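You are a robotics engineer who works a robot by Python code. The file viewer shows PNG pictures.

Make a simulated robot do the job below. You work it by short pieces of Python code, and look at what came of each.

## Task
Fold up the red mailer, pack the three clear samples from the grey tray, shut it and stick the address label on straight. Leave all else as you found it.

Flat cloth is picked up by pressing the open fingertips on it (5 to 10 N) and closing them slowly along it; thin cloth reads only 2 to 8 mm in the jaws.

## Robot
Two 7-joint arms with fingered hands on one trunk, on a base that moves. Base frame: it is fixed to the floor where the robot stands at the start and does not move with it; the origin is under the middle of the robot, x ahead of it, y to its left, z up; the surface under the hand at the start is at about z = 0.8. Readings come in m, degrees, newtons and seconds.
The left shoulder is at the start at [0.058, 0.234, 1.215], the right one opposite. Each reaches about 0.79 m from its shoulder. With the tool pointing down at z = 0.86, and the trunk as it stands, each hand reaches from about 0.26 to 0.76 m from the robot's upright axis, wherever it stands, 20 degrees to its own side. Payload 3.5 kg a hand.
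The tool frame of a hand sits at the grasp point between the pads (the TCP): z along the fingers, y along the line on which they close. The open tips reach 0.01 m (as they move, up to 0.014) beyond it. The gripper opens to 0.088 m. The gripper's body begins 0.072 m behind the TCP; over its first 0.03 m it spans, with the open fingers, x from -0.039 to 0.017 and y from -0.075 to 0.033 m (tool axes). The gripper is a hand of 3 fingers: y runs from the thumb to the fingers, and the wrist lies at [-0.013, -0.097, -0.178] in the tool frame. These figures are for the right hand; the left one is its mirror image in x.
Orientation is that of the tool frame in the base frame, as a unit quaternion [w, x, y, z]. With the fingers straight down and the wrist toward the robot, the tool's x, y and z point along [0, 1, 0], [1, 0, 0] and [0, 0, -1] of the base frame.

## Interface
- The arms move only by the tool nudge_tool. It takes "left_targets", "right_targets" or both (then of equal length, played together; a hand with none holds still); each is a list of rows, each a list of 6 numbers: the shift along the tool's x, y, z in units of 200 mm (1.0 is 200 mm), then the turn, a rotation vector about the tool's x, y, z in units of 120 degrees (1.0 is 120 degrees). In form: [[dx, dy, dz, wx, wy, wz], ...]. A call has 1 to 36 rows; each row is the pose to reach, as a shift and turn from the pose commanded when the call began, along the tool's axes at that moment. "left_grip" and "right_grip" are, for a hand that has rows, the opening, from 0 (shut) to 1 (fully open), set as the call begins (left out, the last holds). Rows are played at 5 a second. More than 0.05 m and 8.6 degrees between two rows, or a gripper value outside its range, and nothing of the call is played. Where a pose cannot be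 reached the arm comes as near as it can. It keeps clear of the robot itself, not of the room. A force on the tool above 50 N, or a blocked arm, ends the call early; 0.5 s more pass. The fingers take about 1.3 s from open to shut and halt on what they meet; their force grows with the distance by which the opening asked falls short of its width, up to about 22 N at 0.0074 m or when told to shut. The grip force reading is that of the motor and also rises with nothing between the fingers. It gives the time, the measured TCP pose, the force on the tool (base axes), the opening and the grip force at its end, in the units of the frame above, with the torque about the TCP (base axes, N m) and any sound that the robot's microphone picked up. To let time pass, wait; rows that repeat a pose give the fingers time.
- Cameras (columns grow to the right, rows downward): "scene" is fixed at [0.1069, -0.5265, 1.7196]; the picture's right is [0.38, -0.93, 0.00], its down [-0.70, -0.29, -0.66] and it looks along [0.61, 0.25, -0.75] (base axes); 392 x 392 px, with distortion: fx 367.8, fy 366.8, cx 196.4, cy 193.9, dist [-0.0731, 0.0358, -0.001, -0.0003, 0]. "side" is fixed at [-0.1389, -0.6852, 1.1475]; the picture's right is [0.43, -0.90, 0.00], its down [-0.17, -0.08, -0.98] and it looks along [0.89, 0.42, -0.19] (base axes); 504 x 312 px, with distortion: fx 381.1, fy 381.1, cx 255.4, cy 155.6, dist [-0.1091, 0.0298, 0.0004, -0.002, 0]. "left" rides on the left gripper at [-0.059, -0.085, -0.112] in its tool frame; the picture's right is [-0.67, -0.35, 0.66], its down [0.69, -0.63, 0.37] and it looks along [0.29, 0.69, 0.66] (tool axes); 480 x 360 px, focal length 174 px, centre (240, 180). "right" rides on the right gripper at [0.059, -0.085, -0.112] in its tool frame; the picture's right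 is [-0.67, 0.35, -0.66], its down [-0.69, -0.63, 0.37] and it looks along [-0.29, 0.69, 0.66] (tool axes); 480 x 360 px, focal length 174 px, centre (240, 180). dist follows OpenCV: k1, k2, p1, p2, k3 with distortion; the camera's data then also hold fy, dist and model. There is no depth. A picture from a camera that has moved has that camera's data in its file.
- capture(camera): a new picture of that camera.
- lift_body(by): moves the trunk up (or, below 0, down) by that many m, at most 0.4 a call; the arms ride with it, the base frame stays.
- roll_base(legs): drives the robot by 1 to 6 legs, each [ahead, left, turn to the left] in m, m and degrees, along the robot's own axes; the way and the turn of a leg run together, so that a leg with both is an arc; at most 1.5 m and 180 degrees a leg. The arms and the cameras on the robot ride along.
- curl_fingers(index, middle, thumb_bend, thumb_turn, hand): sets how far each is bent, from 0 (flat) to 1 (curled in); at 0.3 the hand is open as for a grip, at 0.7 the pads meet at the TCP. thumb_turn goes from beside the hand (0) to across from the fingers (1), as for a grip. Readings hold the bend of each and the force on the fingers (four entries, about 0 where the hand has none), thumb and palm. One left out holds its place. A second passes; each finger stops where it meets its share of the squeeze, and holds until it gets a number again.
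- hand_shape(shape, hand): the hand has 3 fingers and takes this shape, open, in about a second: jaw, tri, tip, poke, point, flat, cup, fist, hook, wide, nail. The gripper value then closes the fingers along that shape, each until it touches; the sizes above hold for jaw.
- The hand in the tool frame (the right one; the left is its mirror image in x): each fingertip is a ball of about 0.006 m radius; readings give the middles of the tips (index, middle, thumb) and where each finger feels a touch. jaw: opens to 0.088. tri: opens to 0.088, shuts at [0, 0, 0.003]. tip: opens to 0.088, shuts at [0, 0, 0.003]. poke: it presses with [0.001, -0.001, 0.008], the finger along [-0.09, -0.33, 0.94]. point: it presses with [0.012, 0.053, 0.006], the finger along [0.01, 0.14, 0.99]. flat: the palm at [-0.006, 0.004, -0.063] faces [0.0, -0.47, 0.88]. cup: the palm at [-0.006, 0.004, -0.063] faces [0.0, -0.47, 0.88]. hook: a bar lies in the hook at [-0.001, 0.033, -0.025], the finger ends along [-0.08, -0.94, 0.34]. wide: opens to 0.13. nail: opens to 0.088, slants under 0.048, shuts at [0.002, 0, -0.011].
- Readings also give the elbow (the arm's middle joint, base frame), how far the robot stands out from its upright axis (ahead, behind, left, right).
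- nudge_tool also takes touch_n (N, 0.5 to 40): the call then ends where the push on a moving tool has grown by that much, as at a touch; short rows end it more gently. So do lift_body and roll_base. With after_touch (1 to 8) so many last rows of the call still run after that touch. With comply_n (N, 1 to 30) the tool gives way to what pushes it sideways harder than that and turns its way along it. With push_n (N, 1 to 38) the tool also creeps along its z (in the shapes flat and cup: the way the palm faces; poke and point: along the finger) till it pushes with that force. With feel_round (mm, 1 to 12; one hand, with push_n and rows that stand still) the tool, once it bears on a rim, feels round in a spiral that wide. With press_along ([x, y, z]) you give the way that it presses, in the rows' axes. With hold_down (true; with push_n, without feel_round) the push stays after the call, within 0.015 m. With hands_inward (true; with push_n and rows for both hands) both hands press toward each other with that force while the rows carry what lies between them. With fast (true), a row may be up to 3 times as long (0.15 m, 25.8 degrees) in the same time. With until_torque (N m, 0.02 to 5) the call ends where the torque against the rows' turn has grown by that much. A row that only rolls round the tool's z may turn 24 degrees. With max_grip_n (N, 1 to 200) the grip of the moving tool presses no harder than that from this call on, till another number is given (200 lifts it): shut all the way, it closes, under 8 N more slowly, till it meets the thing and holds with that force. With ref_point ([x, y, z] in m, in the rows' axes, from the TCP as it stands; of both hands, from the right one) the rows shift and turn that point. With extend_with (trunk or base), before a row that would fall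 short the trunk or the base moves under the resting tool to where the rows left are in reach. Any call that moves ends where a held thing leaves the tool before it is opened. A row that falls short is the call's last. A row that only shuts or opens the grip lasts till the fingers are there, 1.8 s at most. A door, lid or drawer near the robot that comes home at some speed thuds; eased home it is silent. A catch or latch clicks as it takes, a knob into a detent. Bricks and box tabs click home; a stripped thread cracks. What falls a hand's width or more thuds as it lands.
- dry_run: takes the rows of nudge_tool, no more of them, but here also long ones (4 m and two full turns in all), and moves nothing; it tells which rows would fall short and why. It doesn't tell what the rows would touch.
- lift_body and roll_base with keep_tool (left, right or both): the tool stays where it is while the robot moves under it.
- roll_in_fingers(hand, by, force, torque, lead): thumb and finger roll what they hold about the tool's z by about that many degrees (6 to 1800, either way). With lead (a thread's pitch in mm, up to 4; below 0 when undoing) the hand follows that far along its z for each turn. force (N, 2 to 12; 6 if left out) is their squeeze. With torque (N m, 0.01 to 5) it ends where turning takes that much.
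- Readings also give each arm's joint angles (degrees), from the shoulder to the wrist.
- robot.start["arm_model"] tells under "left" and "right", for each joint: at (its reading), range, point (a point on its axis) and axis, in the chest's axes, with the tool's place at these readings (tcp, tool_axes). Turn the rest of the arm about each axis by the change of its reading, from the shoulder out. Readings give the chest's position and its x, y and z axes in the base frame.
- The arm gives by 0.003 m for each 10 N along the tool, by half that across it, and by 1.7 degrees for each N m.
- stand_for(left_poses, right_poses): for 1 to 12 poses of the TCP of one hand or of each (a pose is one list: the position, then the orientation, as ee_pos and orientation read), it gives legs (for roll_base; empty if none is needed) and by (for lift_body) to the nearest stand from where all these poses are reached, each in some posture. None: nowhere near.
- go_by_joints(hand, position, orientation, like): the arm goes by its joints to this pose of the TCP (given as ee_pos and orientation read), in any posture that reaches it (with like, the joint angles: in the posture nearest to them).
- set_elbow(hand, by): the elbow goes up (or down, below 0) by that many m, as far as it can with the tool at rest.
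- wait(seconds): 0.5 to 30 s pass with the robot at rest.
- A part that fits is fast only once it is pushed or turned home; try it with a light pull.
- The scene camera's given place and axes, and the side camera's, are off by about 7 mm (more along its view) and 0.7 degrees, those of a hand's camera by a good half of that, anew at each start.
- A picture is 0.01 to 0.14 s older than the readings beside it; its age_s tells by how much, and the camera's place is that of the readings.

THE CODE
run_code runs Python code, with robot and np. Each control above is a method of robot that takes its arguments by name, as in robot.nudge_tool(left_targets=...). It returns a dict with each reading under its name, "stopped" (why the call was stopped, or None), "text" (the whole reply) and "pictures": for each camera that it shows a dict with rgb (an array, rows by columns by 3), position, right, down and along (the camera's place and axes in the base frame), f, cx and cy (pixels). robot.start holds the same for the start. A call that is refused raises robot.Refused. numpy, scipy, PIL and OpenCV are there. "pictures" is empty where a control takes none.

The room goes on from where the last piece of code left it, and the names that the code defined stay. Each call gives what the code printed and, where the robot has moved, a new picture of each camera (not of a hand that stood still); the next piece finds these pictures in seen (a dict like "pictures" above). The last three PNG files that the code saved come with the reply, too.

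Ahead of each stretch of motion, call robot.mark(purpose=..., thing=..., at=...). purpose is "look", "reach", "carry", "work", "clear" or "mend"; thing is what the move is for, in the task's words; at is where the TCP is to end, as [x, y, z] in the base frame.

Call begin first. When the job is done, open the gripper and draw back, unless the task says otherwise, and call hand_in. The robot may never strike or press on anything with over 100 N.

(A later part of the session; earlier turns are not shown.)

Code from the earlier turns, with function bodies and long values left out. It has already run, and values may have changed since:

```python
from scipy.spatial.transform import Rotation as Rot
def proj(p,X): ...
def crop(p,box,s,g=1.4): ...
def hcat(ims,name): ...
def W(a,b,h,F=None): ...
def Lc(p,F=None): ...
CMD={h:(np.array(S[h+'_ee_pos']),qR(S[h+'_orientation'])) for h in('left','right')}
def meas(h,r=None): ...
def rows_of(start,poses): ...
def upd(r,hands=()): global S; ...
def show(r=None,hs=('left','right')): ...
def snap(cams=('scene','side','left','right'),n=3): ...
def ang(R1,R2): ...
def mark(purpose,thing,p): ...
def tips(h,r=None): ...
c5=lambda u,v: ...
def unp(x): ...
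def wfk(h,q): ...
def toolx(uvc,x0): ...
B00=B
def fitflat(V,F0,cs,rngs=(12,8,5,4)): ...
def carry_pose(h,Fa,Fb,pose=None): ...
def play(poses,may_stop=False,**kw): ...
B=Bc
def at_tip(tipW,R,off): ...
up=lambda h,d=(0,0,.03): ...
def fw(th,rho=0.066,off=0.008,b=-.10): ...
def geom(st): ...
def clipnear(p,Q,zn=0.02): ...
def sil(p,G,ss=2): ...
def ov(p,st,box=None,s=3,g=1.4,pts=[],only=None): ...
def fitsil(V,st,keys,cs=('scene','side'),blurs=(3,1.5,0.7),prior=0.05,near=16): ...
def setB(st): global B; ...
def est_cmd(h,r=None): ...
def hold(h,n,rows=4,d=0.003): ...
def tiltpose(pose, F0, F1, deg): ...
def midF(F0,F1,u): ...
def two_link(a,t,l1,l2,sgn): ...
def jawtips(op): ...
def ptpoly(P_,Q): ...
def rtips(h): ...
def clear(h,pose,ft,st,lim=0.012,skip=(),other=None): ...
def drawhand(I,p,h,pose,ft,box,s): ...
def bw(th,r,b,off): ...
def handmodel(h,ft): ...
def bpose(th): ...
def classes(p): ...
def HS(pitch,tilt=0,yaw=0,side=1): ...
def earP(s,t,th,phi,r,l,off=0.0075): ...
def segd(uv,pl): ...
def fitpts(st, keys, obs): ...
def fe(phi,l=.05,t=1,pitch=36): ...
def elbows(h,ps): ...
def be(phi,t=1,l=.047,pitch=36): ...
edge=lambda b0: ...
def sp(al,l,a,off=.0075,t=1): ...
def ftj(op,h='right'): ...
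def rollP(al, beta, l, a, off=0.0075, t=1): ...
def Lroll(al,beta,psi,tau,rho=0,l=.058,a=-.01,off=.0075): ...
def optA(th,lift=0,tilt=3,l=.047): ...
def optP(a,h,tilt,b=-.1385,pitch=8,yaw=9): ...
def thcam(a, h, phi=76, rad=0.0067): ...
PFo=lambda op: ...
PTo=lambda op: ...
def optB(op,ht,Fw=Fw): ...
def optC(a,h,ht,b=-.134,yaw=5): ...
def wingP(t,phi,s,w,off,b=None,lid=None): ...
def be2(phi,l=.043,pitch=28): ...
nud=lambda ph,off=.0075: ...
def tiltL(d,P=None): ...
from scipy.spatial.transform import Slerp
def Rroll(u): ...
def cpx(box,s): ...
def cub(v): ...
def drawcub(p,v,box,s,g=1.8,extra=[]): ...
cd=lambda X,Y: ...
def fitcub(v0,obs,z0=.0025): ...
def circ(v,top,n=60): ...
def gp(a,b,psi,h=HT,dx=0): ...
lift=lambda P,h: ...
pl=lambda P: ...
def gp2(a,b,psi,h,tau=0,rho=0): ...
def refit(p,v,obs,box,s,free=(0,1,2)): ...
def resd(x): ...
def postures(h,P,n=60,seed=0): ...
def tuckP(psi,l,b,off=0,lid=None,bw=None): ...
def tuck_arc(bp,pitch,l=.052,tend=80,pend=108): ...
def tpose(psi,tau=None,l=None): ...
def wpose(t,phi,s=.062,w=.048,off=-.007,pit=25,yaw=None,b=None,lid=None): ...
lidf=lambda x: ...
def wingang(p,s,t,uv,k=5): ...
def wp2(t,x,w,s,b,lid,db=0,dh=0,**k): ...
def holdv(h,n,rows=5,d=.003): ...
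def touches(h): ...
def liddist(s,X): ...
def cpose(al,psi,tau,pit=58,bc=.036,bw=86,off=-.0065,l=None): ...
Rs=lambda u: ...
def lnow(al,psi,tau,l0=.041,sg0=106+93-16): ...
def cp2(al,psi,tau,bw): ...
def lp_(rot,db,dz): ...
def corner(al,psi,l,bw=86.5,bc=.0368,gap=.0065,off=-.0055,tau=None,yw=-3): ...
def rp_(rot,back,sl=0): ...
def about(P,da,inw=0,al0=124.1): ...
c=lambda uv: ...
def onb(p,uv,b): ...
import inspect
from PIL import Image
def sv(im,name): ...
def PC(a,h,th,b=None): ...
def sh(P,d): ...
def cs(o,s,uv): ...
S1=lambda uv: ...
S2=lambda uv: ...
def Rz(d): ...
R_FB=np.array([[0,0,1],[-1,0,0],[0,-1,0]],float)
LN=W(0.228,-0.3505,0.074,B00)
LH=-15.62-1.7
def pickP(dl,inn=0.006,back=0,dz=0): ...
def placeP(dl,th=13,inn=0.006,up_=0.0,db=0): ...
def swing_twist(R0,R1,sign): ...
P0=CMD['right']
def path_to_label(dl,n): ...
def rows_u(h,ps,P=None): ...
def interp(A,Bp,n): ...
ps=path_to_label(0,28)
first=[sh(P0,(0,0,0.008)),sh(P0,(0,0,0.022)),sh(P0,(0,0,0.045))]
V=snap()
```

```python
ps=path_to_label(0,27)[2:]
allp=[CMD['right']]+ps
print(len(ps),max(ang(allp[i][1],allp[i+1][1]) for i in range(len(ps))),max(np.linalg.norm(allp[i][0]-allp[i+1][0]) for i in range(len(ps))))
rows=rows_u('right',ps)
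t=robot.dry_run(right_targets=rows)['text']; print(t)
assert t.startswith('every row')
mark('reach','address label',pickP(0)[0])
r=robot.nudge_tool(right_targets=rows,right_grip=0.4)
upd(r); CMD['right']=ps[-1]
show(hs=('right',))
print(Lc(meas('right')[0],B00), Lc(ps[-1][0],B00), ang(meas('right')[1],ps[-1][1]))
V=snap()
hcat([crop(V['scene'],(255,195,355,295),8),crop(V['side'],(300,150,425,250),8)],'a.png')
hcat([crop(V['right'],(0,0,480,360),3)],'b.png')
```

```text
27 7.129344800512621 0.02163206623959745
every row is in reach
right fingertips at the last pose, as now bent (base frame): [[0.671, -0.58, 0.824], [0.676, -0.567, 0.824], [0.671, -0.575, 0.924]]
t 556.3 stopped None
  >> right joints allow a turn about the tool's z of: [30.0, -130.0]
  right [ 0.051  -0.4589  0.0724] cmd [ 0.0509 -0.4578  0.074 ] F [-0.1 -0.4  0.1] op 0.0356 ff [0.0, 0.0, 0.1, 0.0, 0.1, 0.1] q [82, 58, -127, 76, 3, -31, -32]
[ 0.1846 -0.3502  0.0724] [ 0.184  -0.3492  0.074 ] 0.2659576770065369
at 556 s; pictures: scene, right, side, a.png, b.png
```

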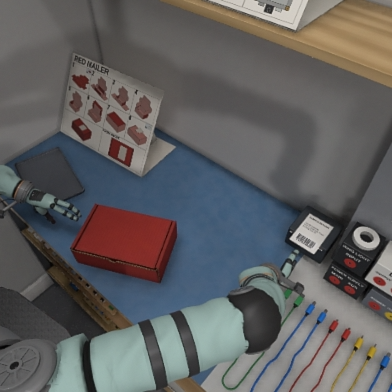

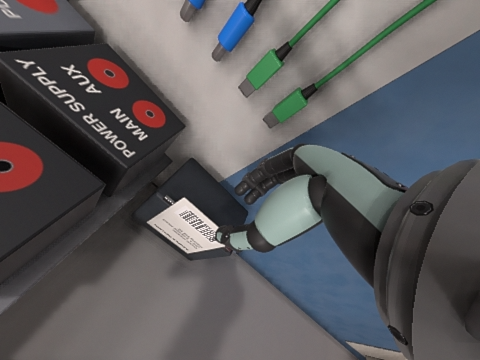

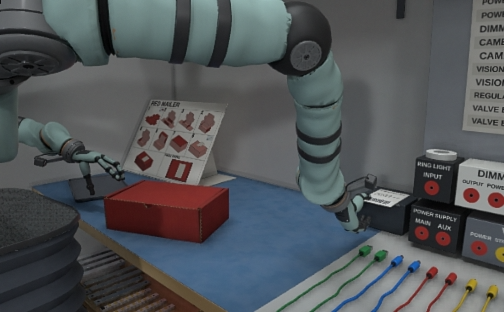

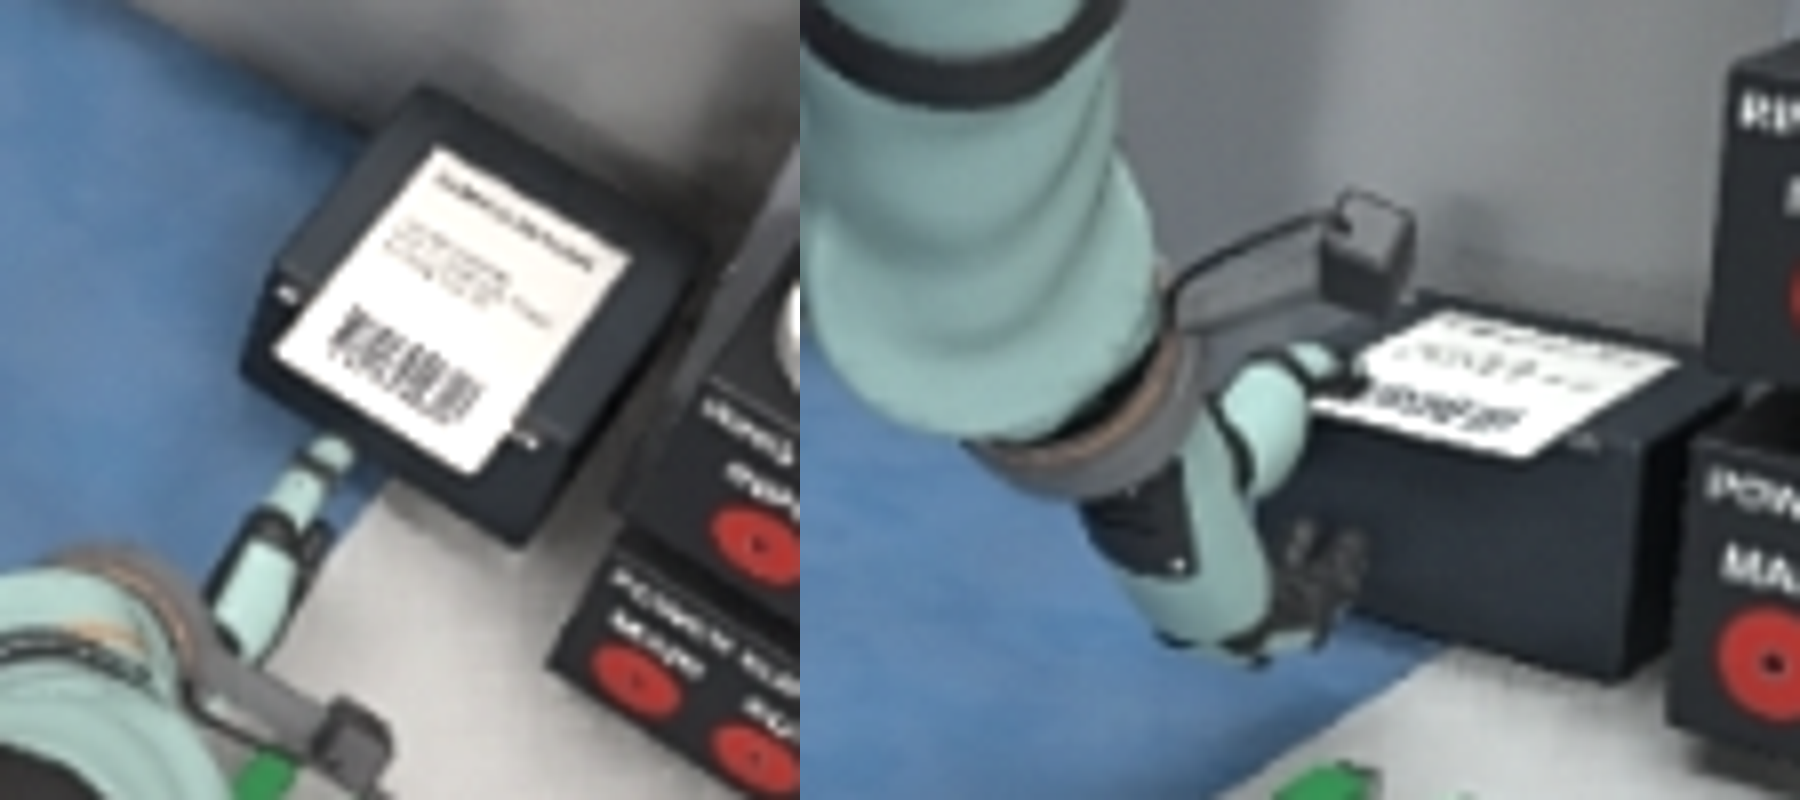

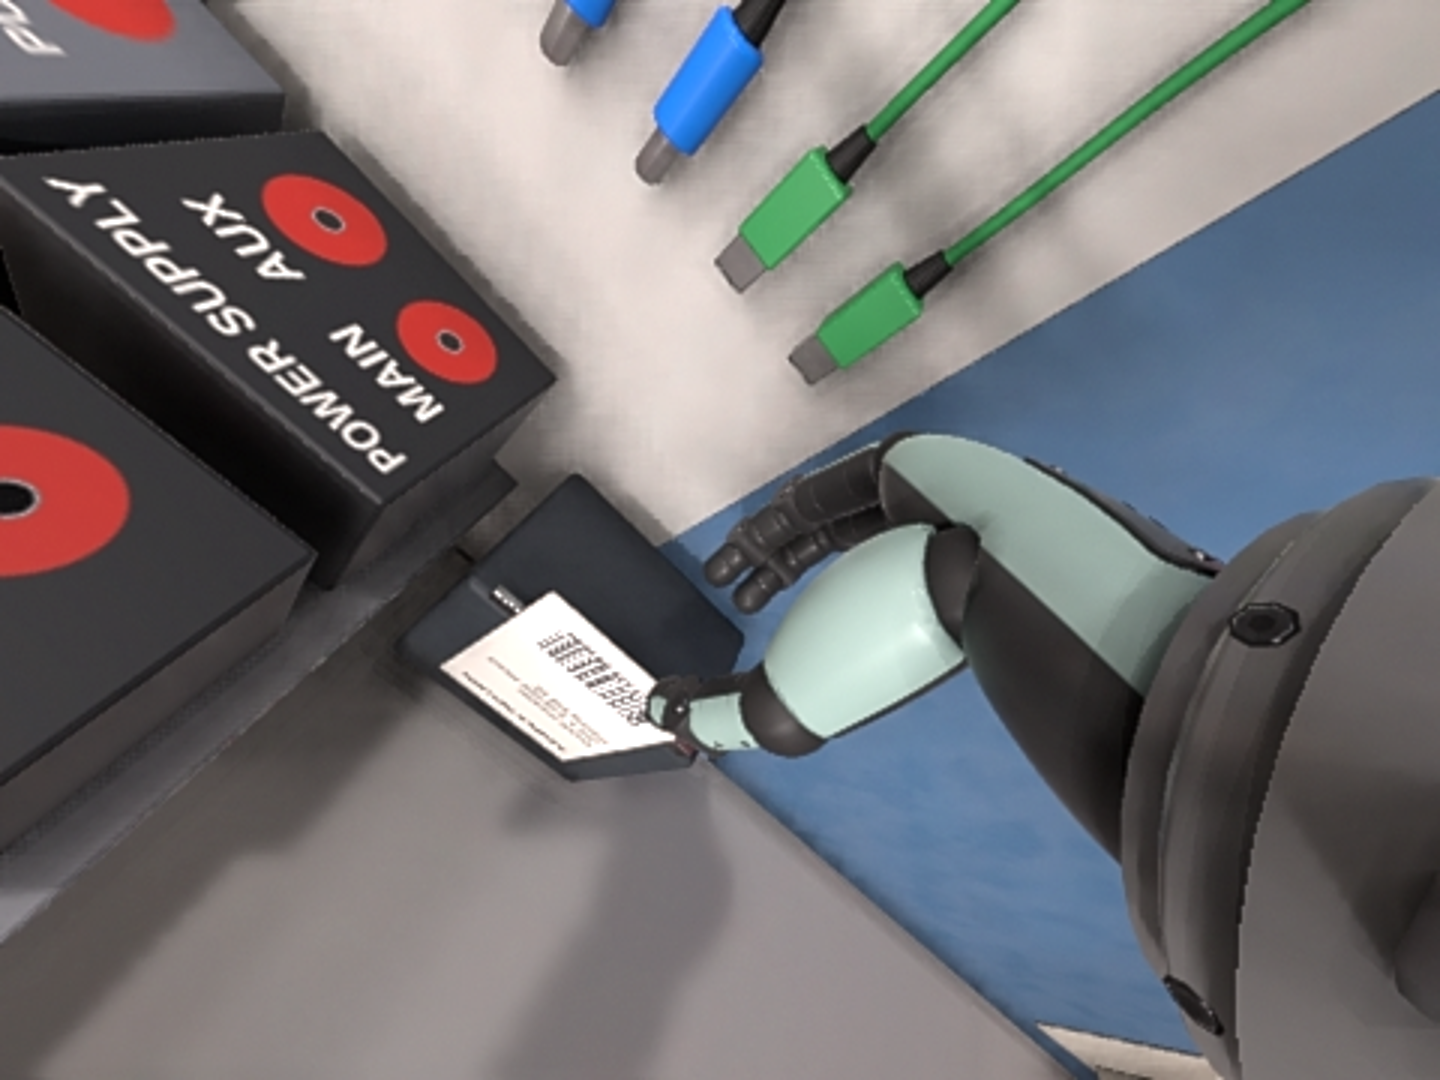

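```python
from PIL import ImageDraw
def ovp(p,box,s,polys=[],pts=[],g=1.2):
    im=crop(p,box,s,g); 
    if not isinstance(im,Image.Image): im=Image.fromarray(im)
    d=ImageDraw.Draw(im)
    f=lambda X:(lambda uv:((uv[0]-box[0]+0.5)*s,(uv[1]-box[1]+0.5)*s))(np.ravel(proj(p,np.array(X))))
    for poly in polys:
        q=[f(X) for X in poly]; d.line(q+[q[0]],fill=(255,255,0),width=1)
    for X in pts:
        u,v=f(X); d.ellipse([u-3,v-3,u+3,v+3],outline=(0,255,0))
    return im
def labq(N,R,L=0.117,Wd=0.076): return [N+R[:,0]*L+R[:,1]*Wd/2,N+R[:,0]*L-R[:,1]*Wd/2,N-R[:,1]*Wd/2,N+R[:,1]*Wd/2]
lq=labq(LN,Rz(LH)); tp=tips('right')
print(rtips('right'))
hcat([ovp(V['scene'],(275,200,345,270),12,[lq],tp),ovp(V['side'],(340,175,420,245),12,[lq],tp)],'a.png')
hcat([ovp(V['right'],(120,160,280,270),10,[lq],tp)],'b.png')
```

```text
[[ 0.0054  0.0236  0.0029]
 [-0.0091  0.0245  0.0023]
 [-0.0003 -0.0236  0.0025]]
at 556 s; pictures: a.png, b.png
```

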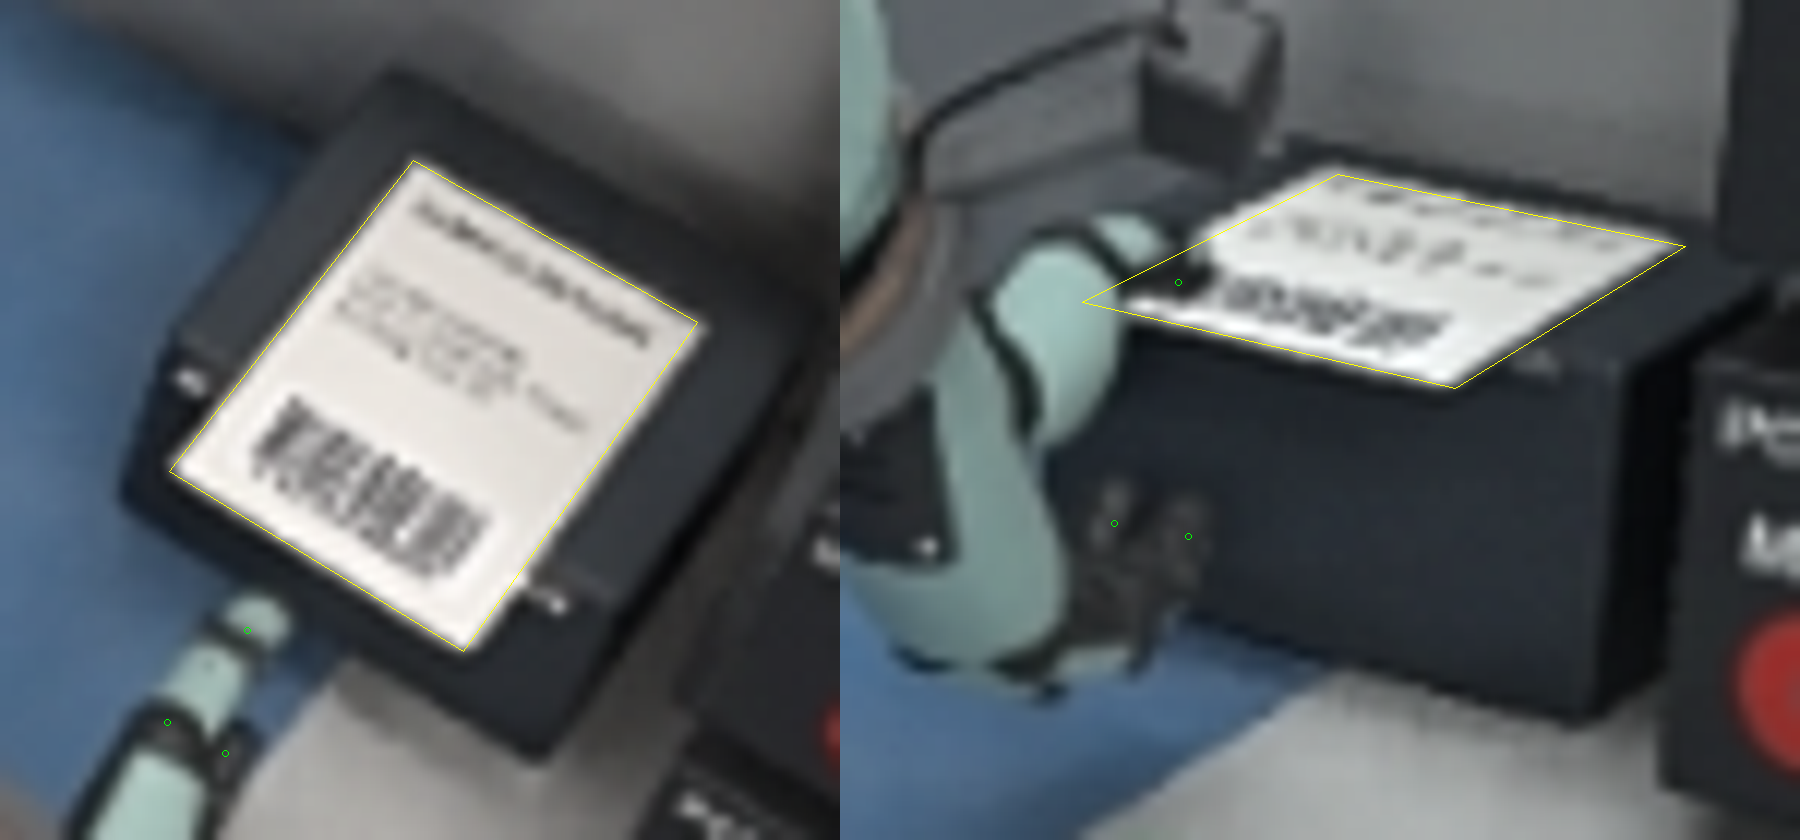

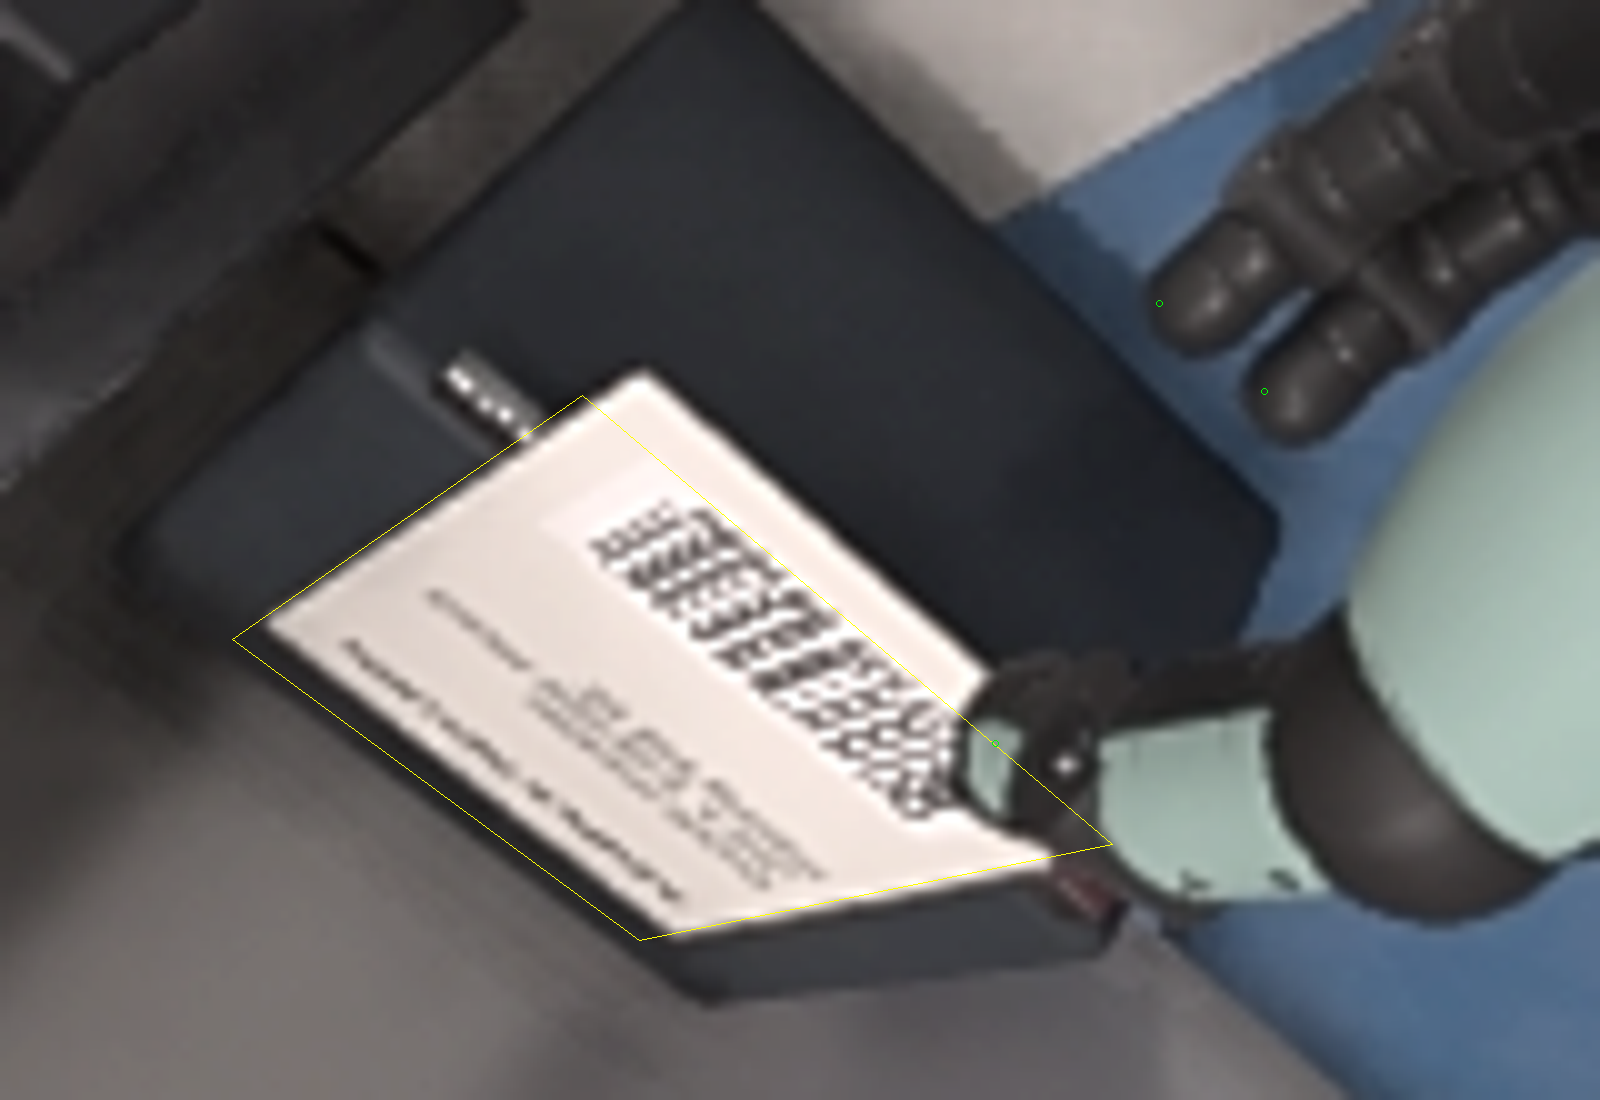

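```python
LN=W(0.2258,-0.3505,0.073,B00)
Pg=pickP(0,inn=0.007)
mark('reach','address label',Pg[0])
r=play({'right':[pickP(0,inn=0.007,back=b_) for b_ in (0.036,0.022,0.010,0.003,0.0)]})
show(hs=('right',))
Va=snap(n=2)
r=play({'right':[Pg]*7},right_grip=0.0,max_grip_n=12,may_stop=True)
show(hs=('right',)); print(rtips('right'), Lc(meas('right')[0],B00))
V=snap()
tp=tips('right')
hcat([ovp(V['scene'],(275,200,345,270),12,[lq],tp),ovp(V['side'],(340,175,420,245),12,[lq],tp)],'a.png')
hcat([ovp(Va['right'],(130,150,300,290),5,[lq],[]),ovp(V['right'],(130,150,300,290),5,[lq],tp)],'b.png')
```

```text
t 557.7 stopped None
  >> right joints allow a turn about the tool's z of: [70.0, -90.0]
  right [ 0.0941 -0.479   0.0709] cmd [ 0.0953 -0.4781  0.073 ] F [-0.4 -0.2 -0.5] op 0.0356 ff [0.0, 0.0, 0.0, 0.0, 0.0, 0.0] q [81, 51, -126, 60, 2, -19, -34]
t 560.4 stopped None
  >> left_mean force: [-0.09, -0.07, -0.05]
  >> right_mean force: [0.41, -0.05, 0.04]
  >> right_touch: [[0.0029, -0.0019, 0.003], [-0.0093, -0.0019, 0.0023], [-0.002, -0.0031, 0.0019]]
  >> right joints allow a turn about the tool's z of: [70.0, -90.0]
  right [ 0.0941 -0.4789  0.0719] cmd [ 0.0953 -0.4781  0.073 ] F [ 0.8 -2.1  0.7] op 0.0 ff [9.6, 1.7, 0.0, 0.0, 11.0, 0.0] q [81, 51, -126, 60, 2, -19, -34]
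[[ 0.0042  0.0007  0.0028]
 [-0.0098  0.0023  0.0021]
 [-0.0009 -0.0061  0.0015]] [ 0.232  -0.3519  0.0719]
at 560 s; pictures: scene, right, side, a.png, b.png
```

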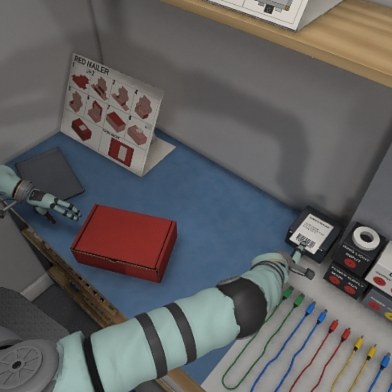

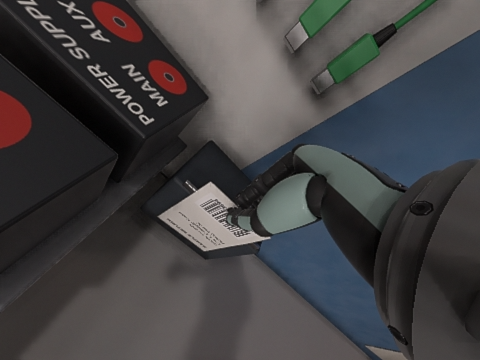

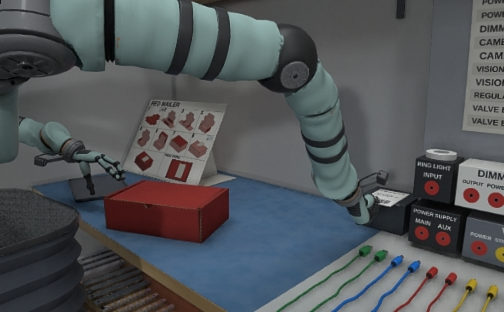

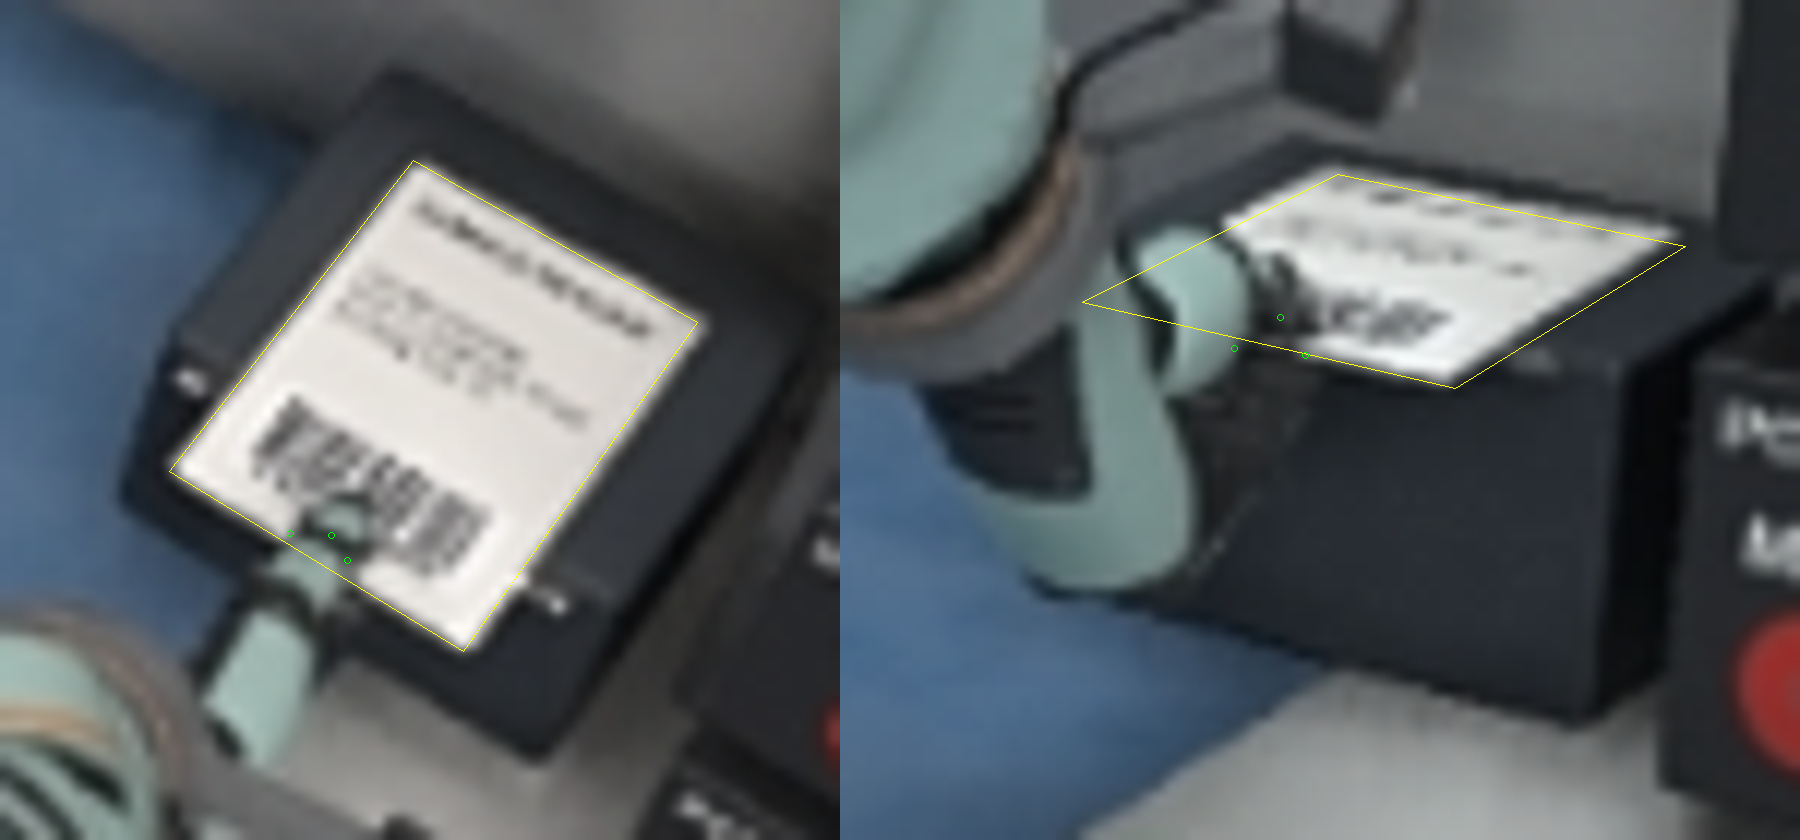

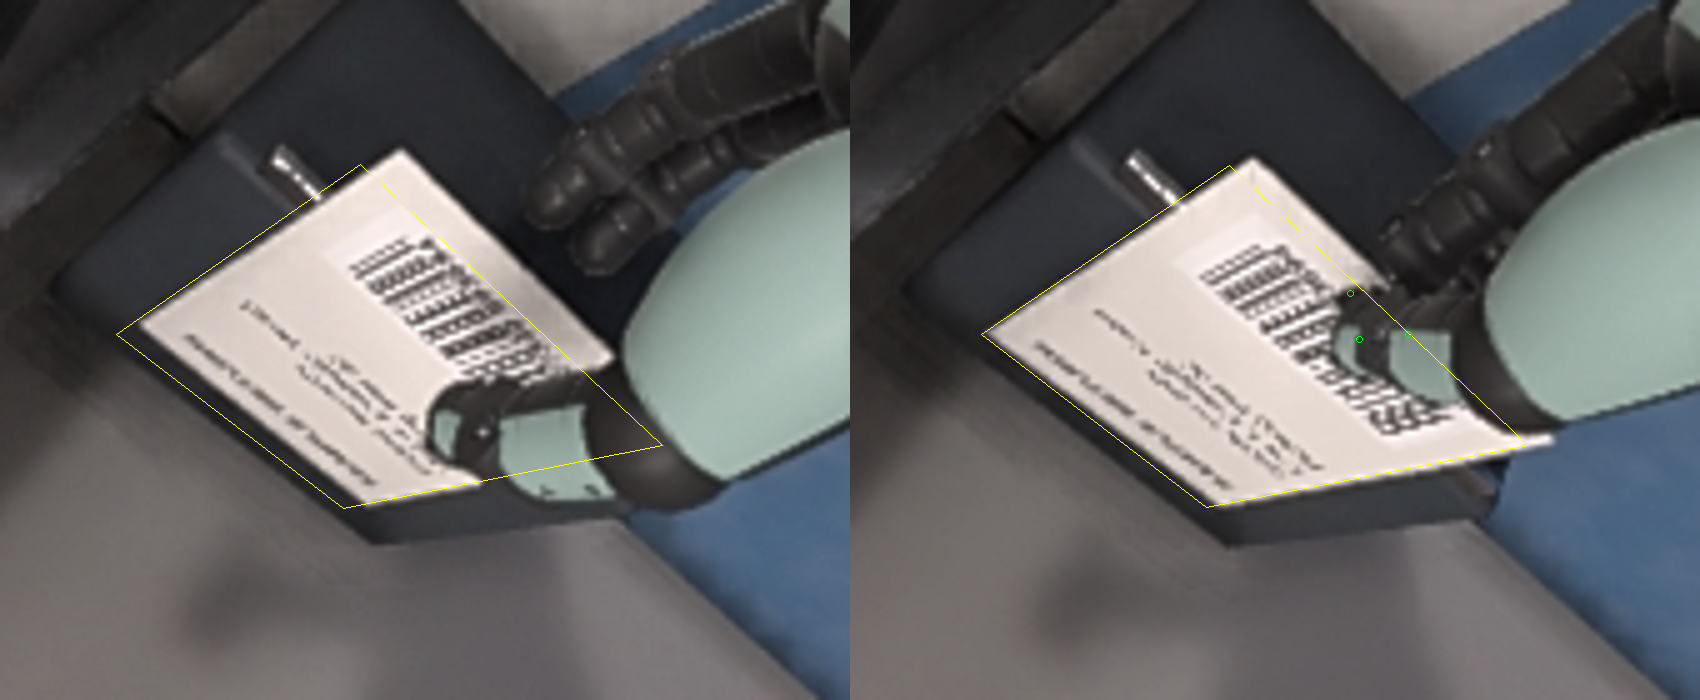

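```python
VG=V
ps=[pickP(0,inn=0.007,back=b_,dz=z_) for b_,z_ in ((0.003,0.0005),(0.008,0.0012),(0.016,0.002),(0.028,0.004),(0.044,0.007),(0.062,0.012),(0.080,0.019),(0.094,0.028),(0.102,0.035))]
mark('carry','address label',placeP(0)[0])
r=play({'right':ps},may_stop=True)
show(hs=('right',)); print(rtips('right'), Lc(meas('right')[0],B00))
V=snap()
tp=tips('right')
Pm=meas('right')
lq2=labq(Pm[0]-0.007*Pm[1][:,2],Pm[1]@R_FB.T)
hcat([ovp(V['scene'],(255,200,345,290),9,[lq2],tp),ovp(V['side'],(310,155,420,245),9,[lq2],tp)],'a.png')
hcat([ovp(VG['right'],(130,150,300,290),5,[],[]),ovp(V['right'],(130,150,300,290),5,[lq2],tp)],'b.png')
```

```text
t 563.2 stopped None
  >> right_touch: [[0.0043, -0.0019, 0.0032], [-0.0094, -0.001, 0.0017], [0.0001, -0.0035, 0.0029]]
  >> right joints allow a turn about the tool's z of: [30.0, -220.0]
  right [ 1.000e-04 -4.358e-01  1.051e-01] cmd [ 0.0025 -0.4358  0.108 ] F [-0.5  1.   0.4] op 0.0 ff [8.0, 3.5, 0.0, 0.1, 11.7, 0.1] q [86, 70, -125, 96, 7, -41, -37]
[[ 0.0042  0.0007  0.0028]
 [-0.0098  0.0023  0.0021]
 [-0.0015 -0.0066  0.0025]] [ 0.1287 -0.3486  0.1051]
at 563 s; pictures: scene, right, side, a.png, b.png
```

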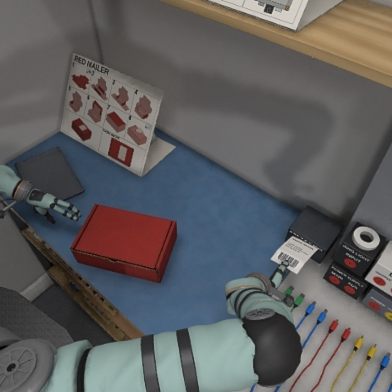

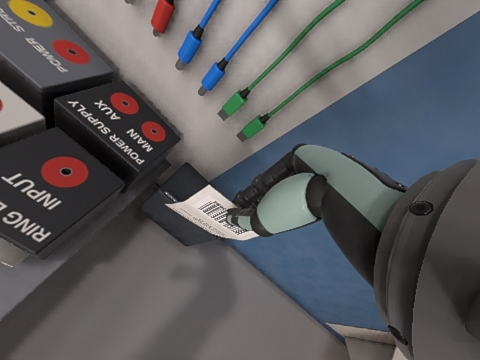

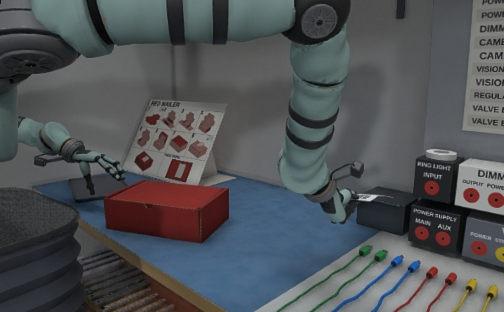

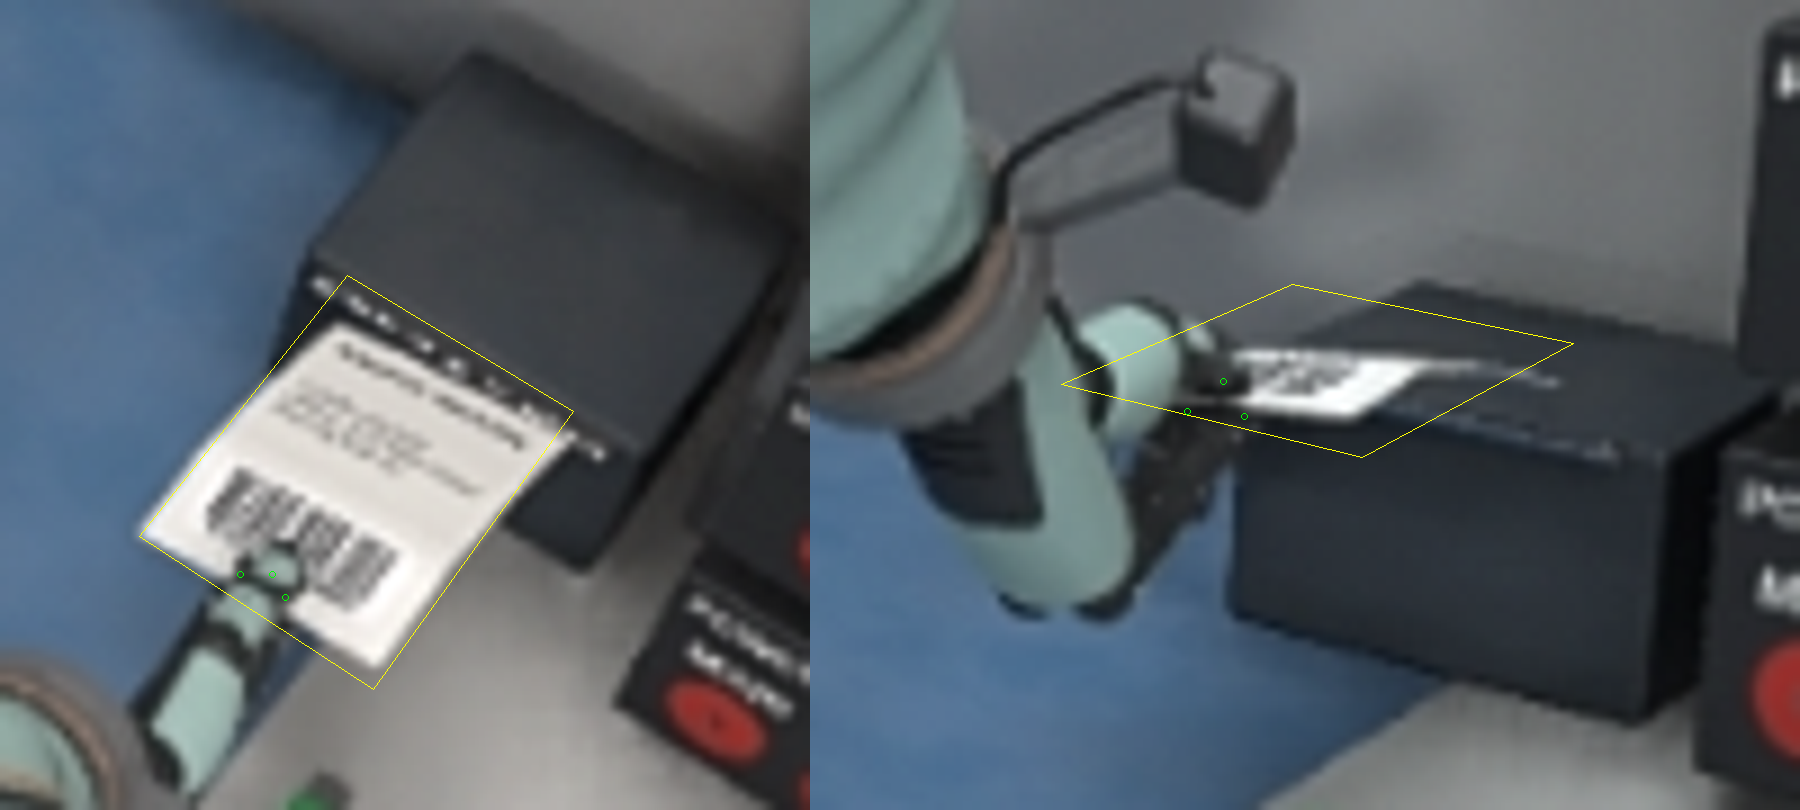

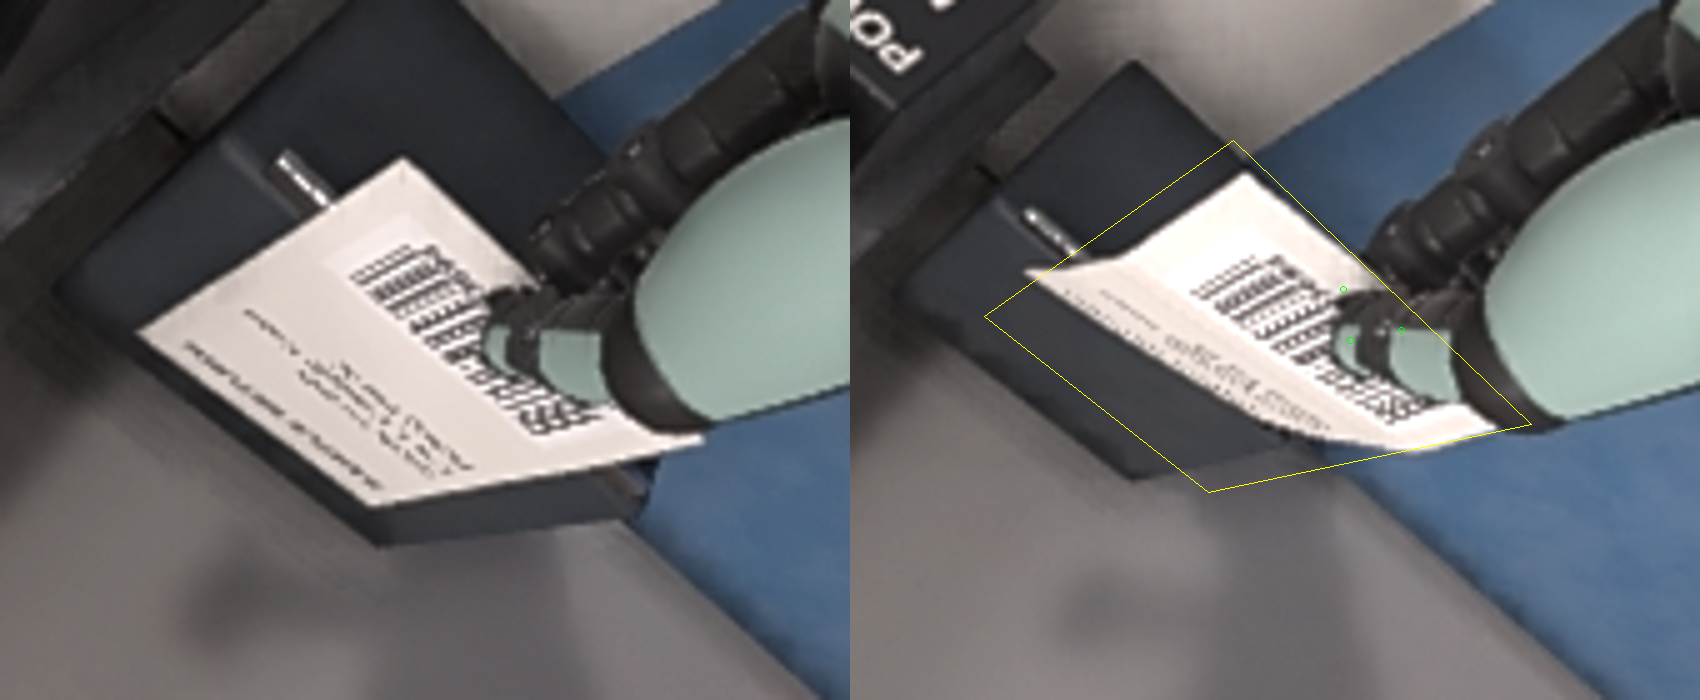

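```python
V=snap(n=6)
VL=V
hcat([crop(V['right'],(155,175,270,250),16,1.0)],'a.png')
hcat([crop(V['scene'],(262,228,326,282),14,1.0),crop(V['side'],(345,180,405,215),16,1.0)],'b.png')
hcat([crop(V['left'],(190,100,270,170),12,1.0)],'c.png')
```

```text
at 563 s; pictures: a.png, b.png, c.png
```

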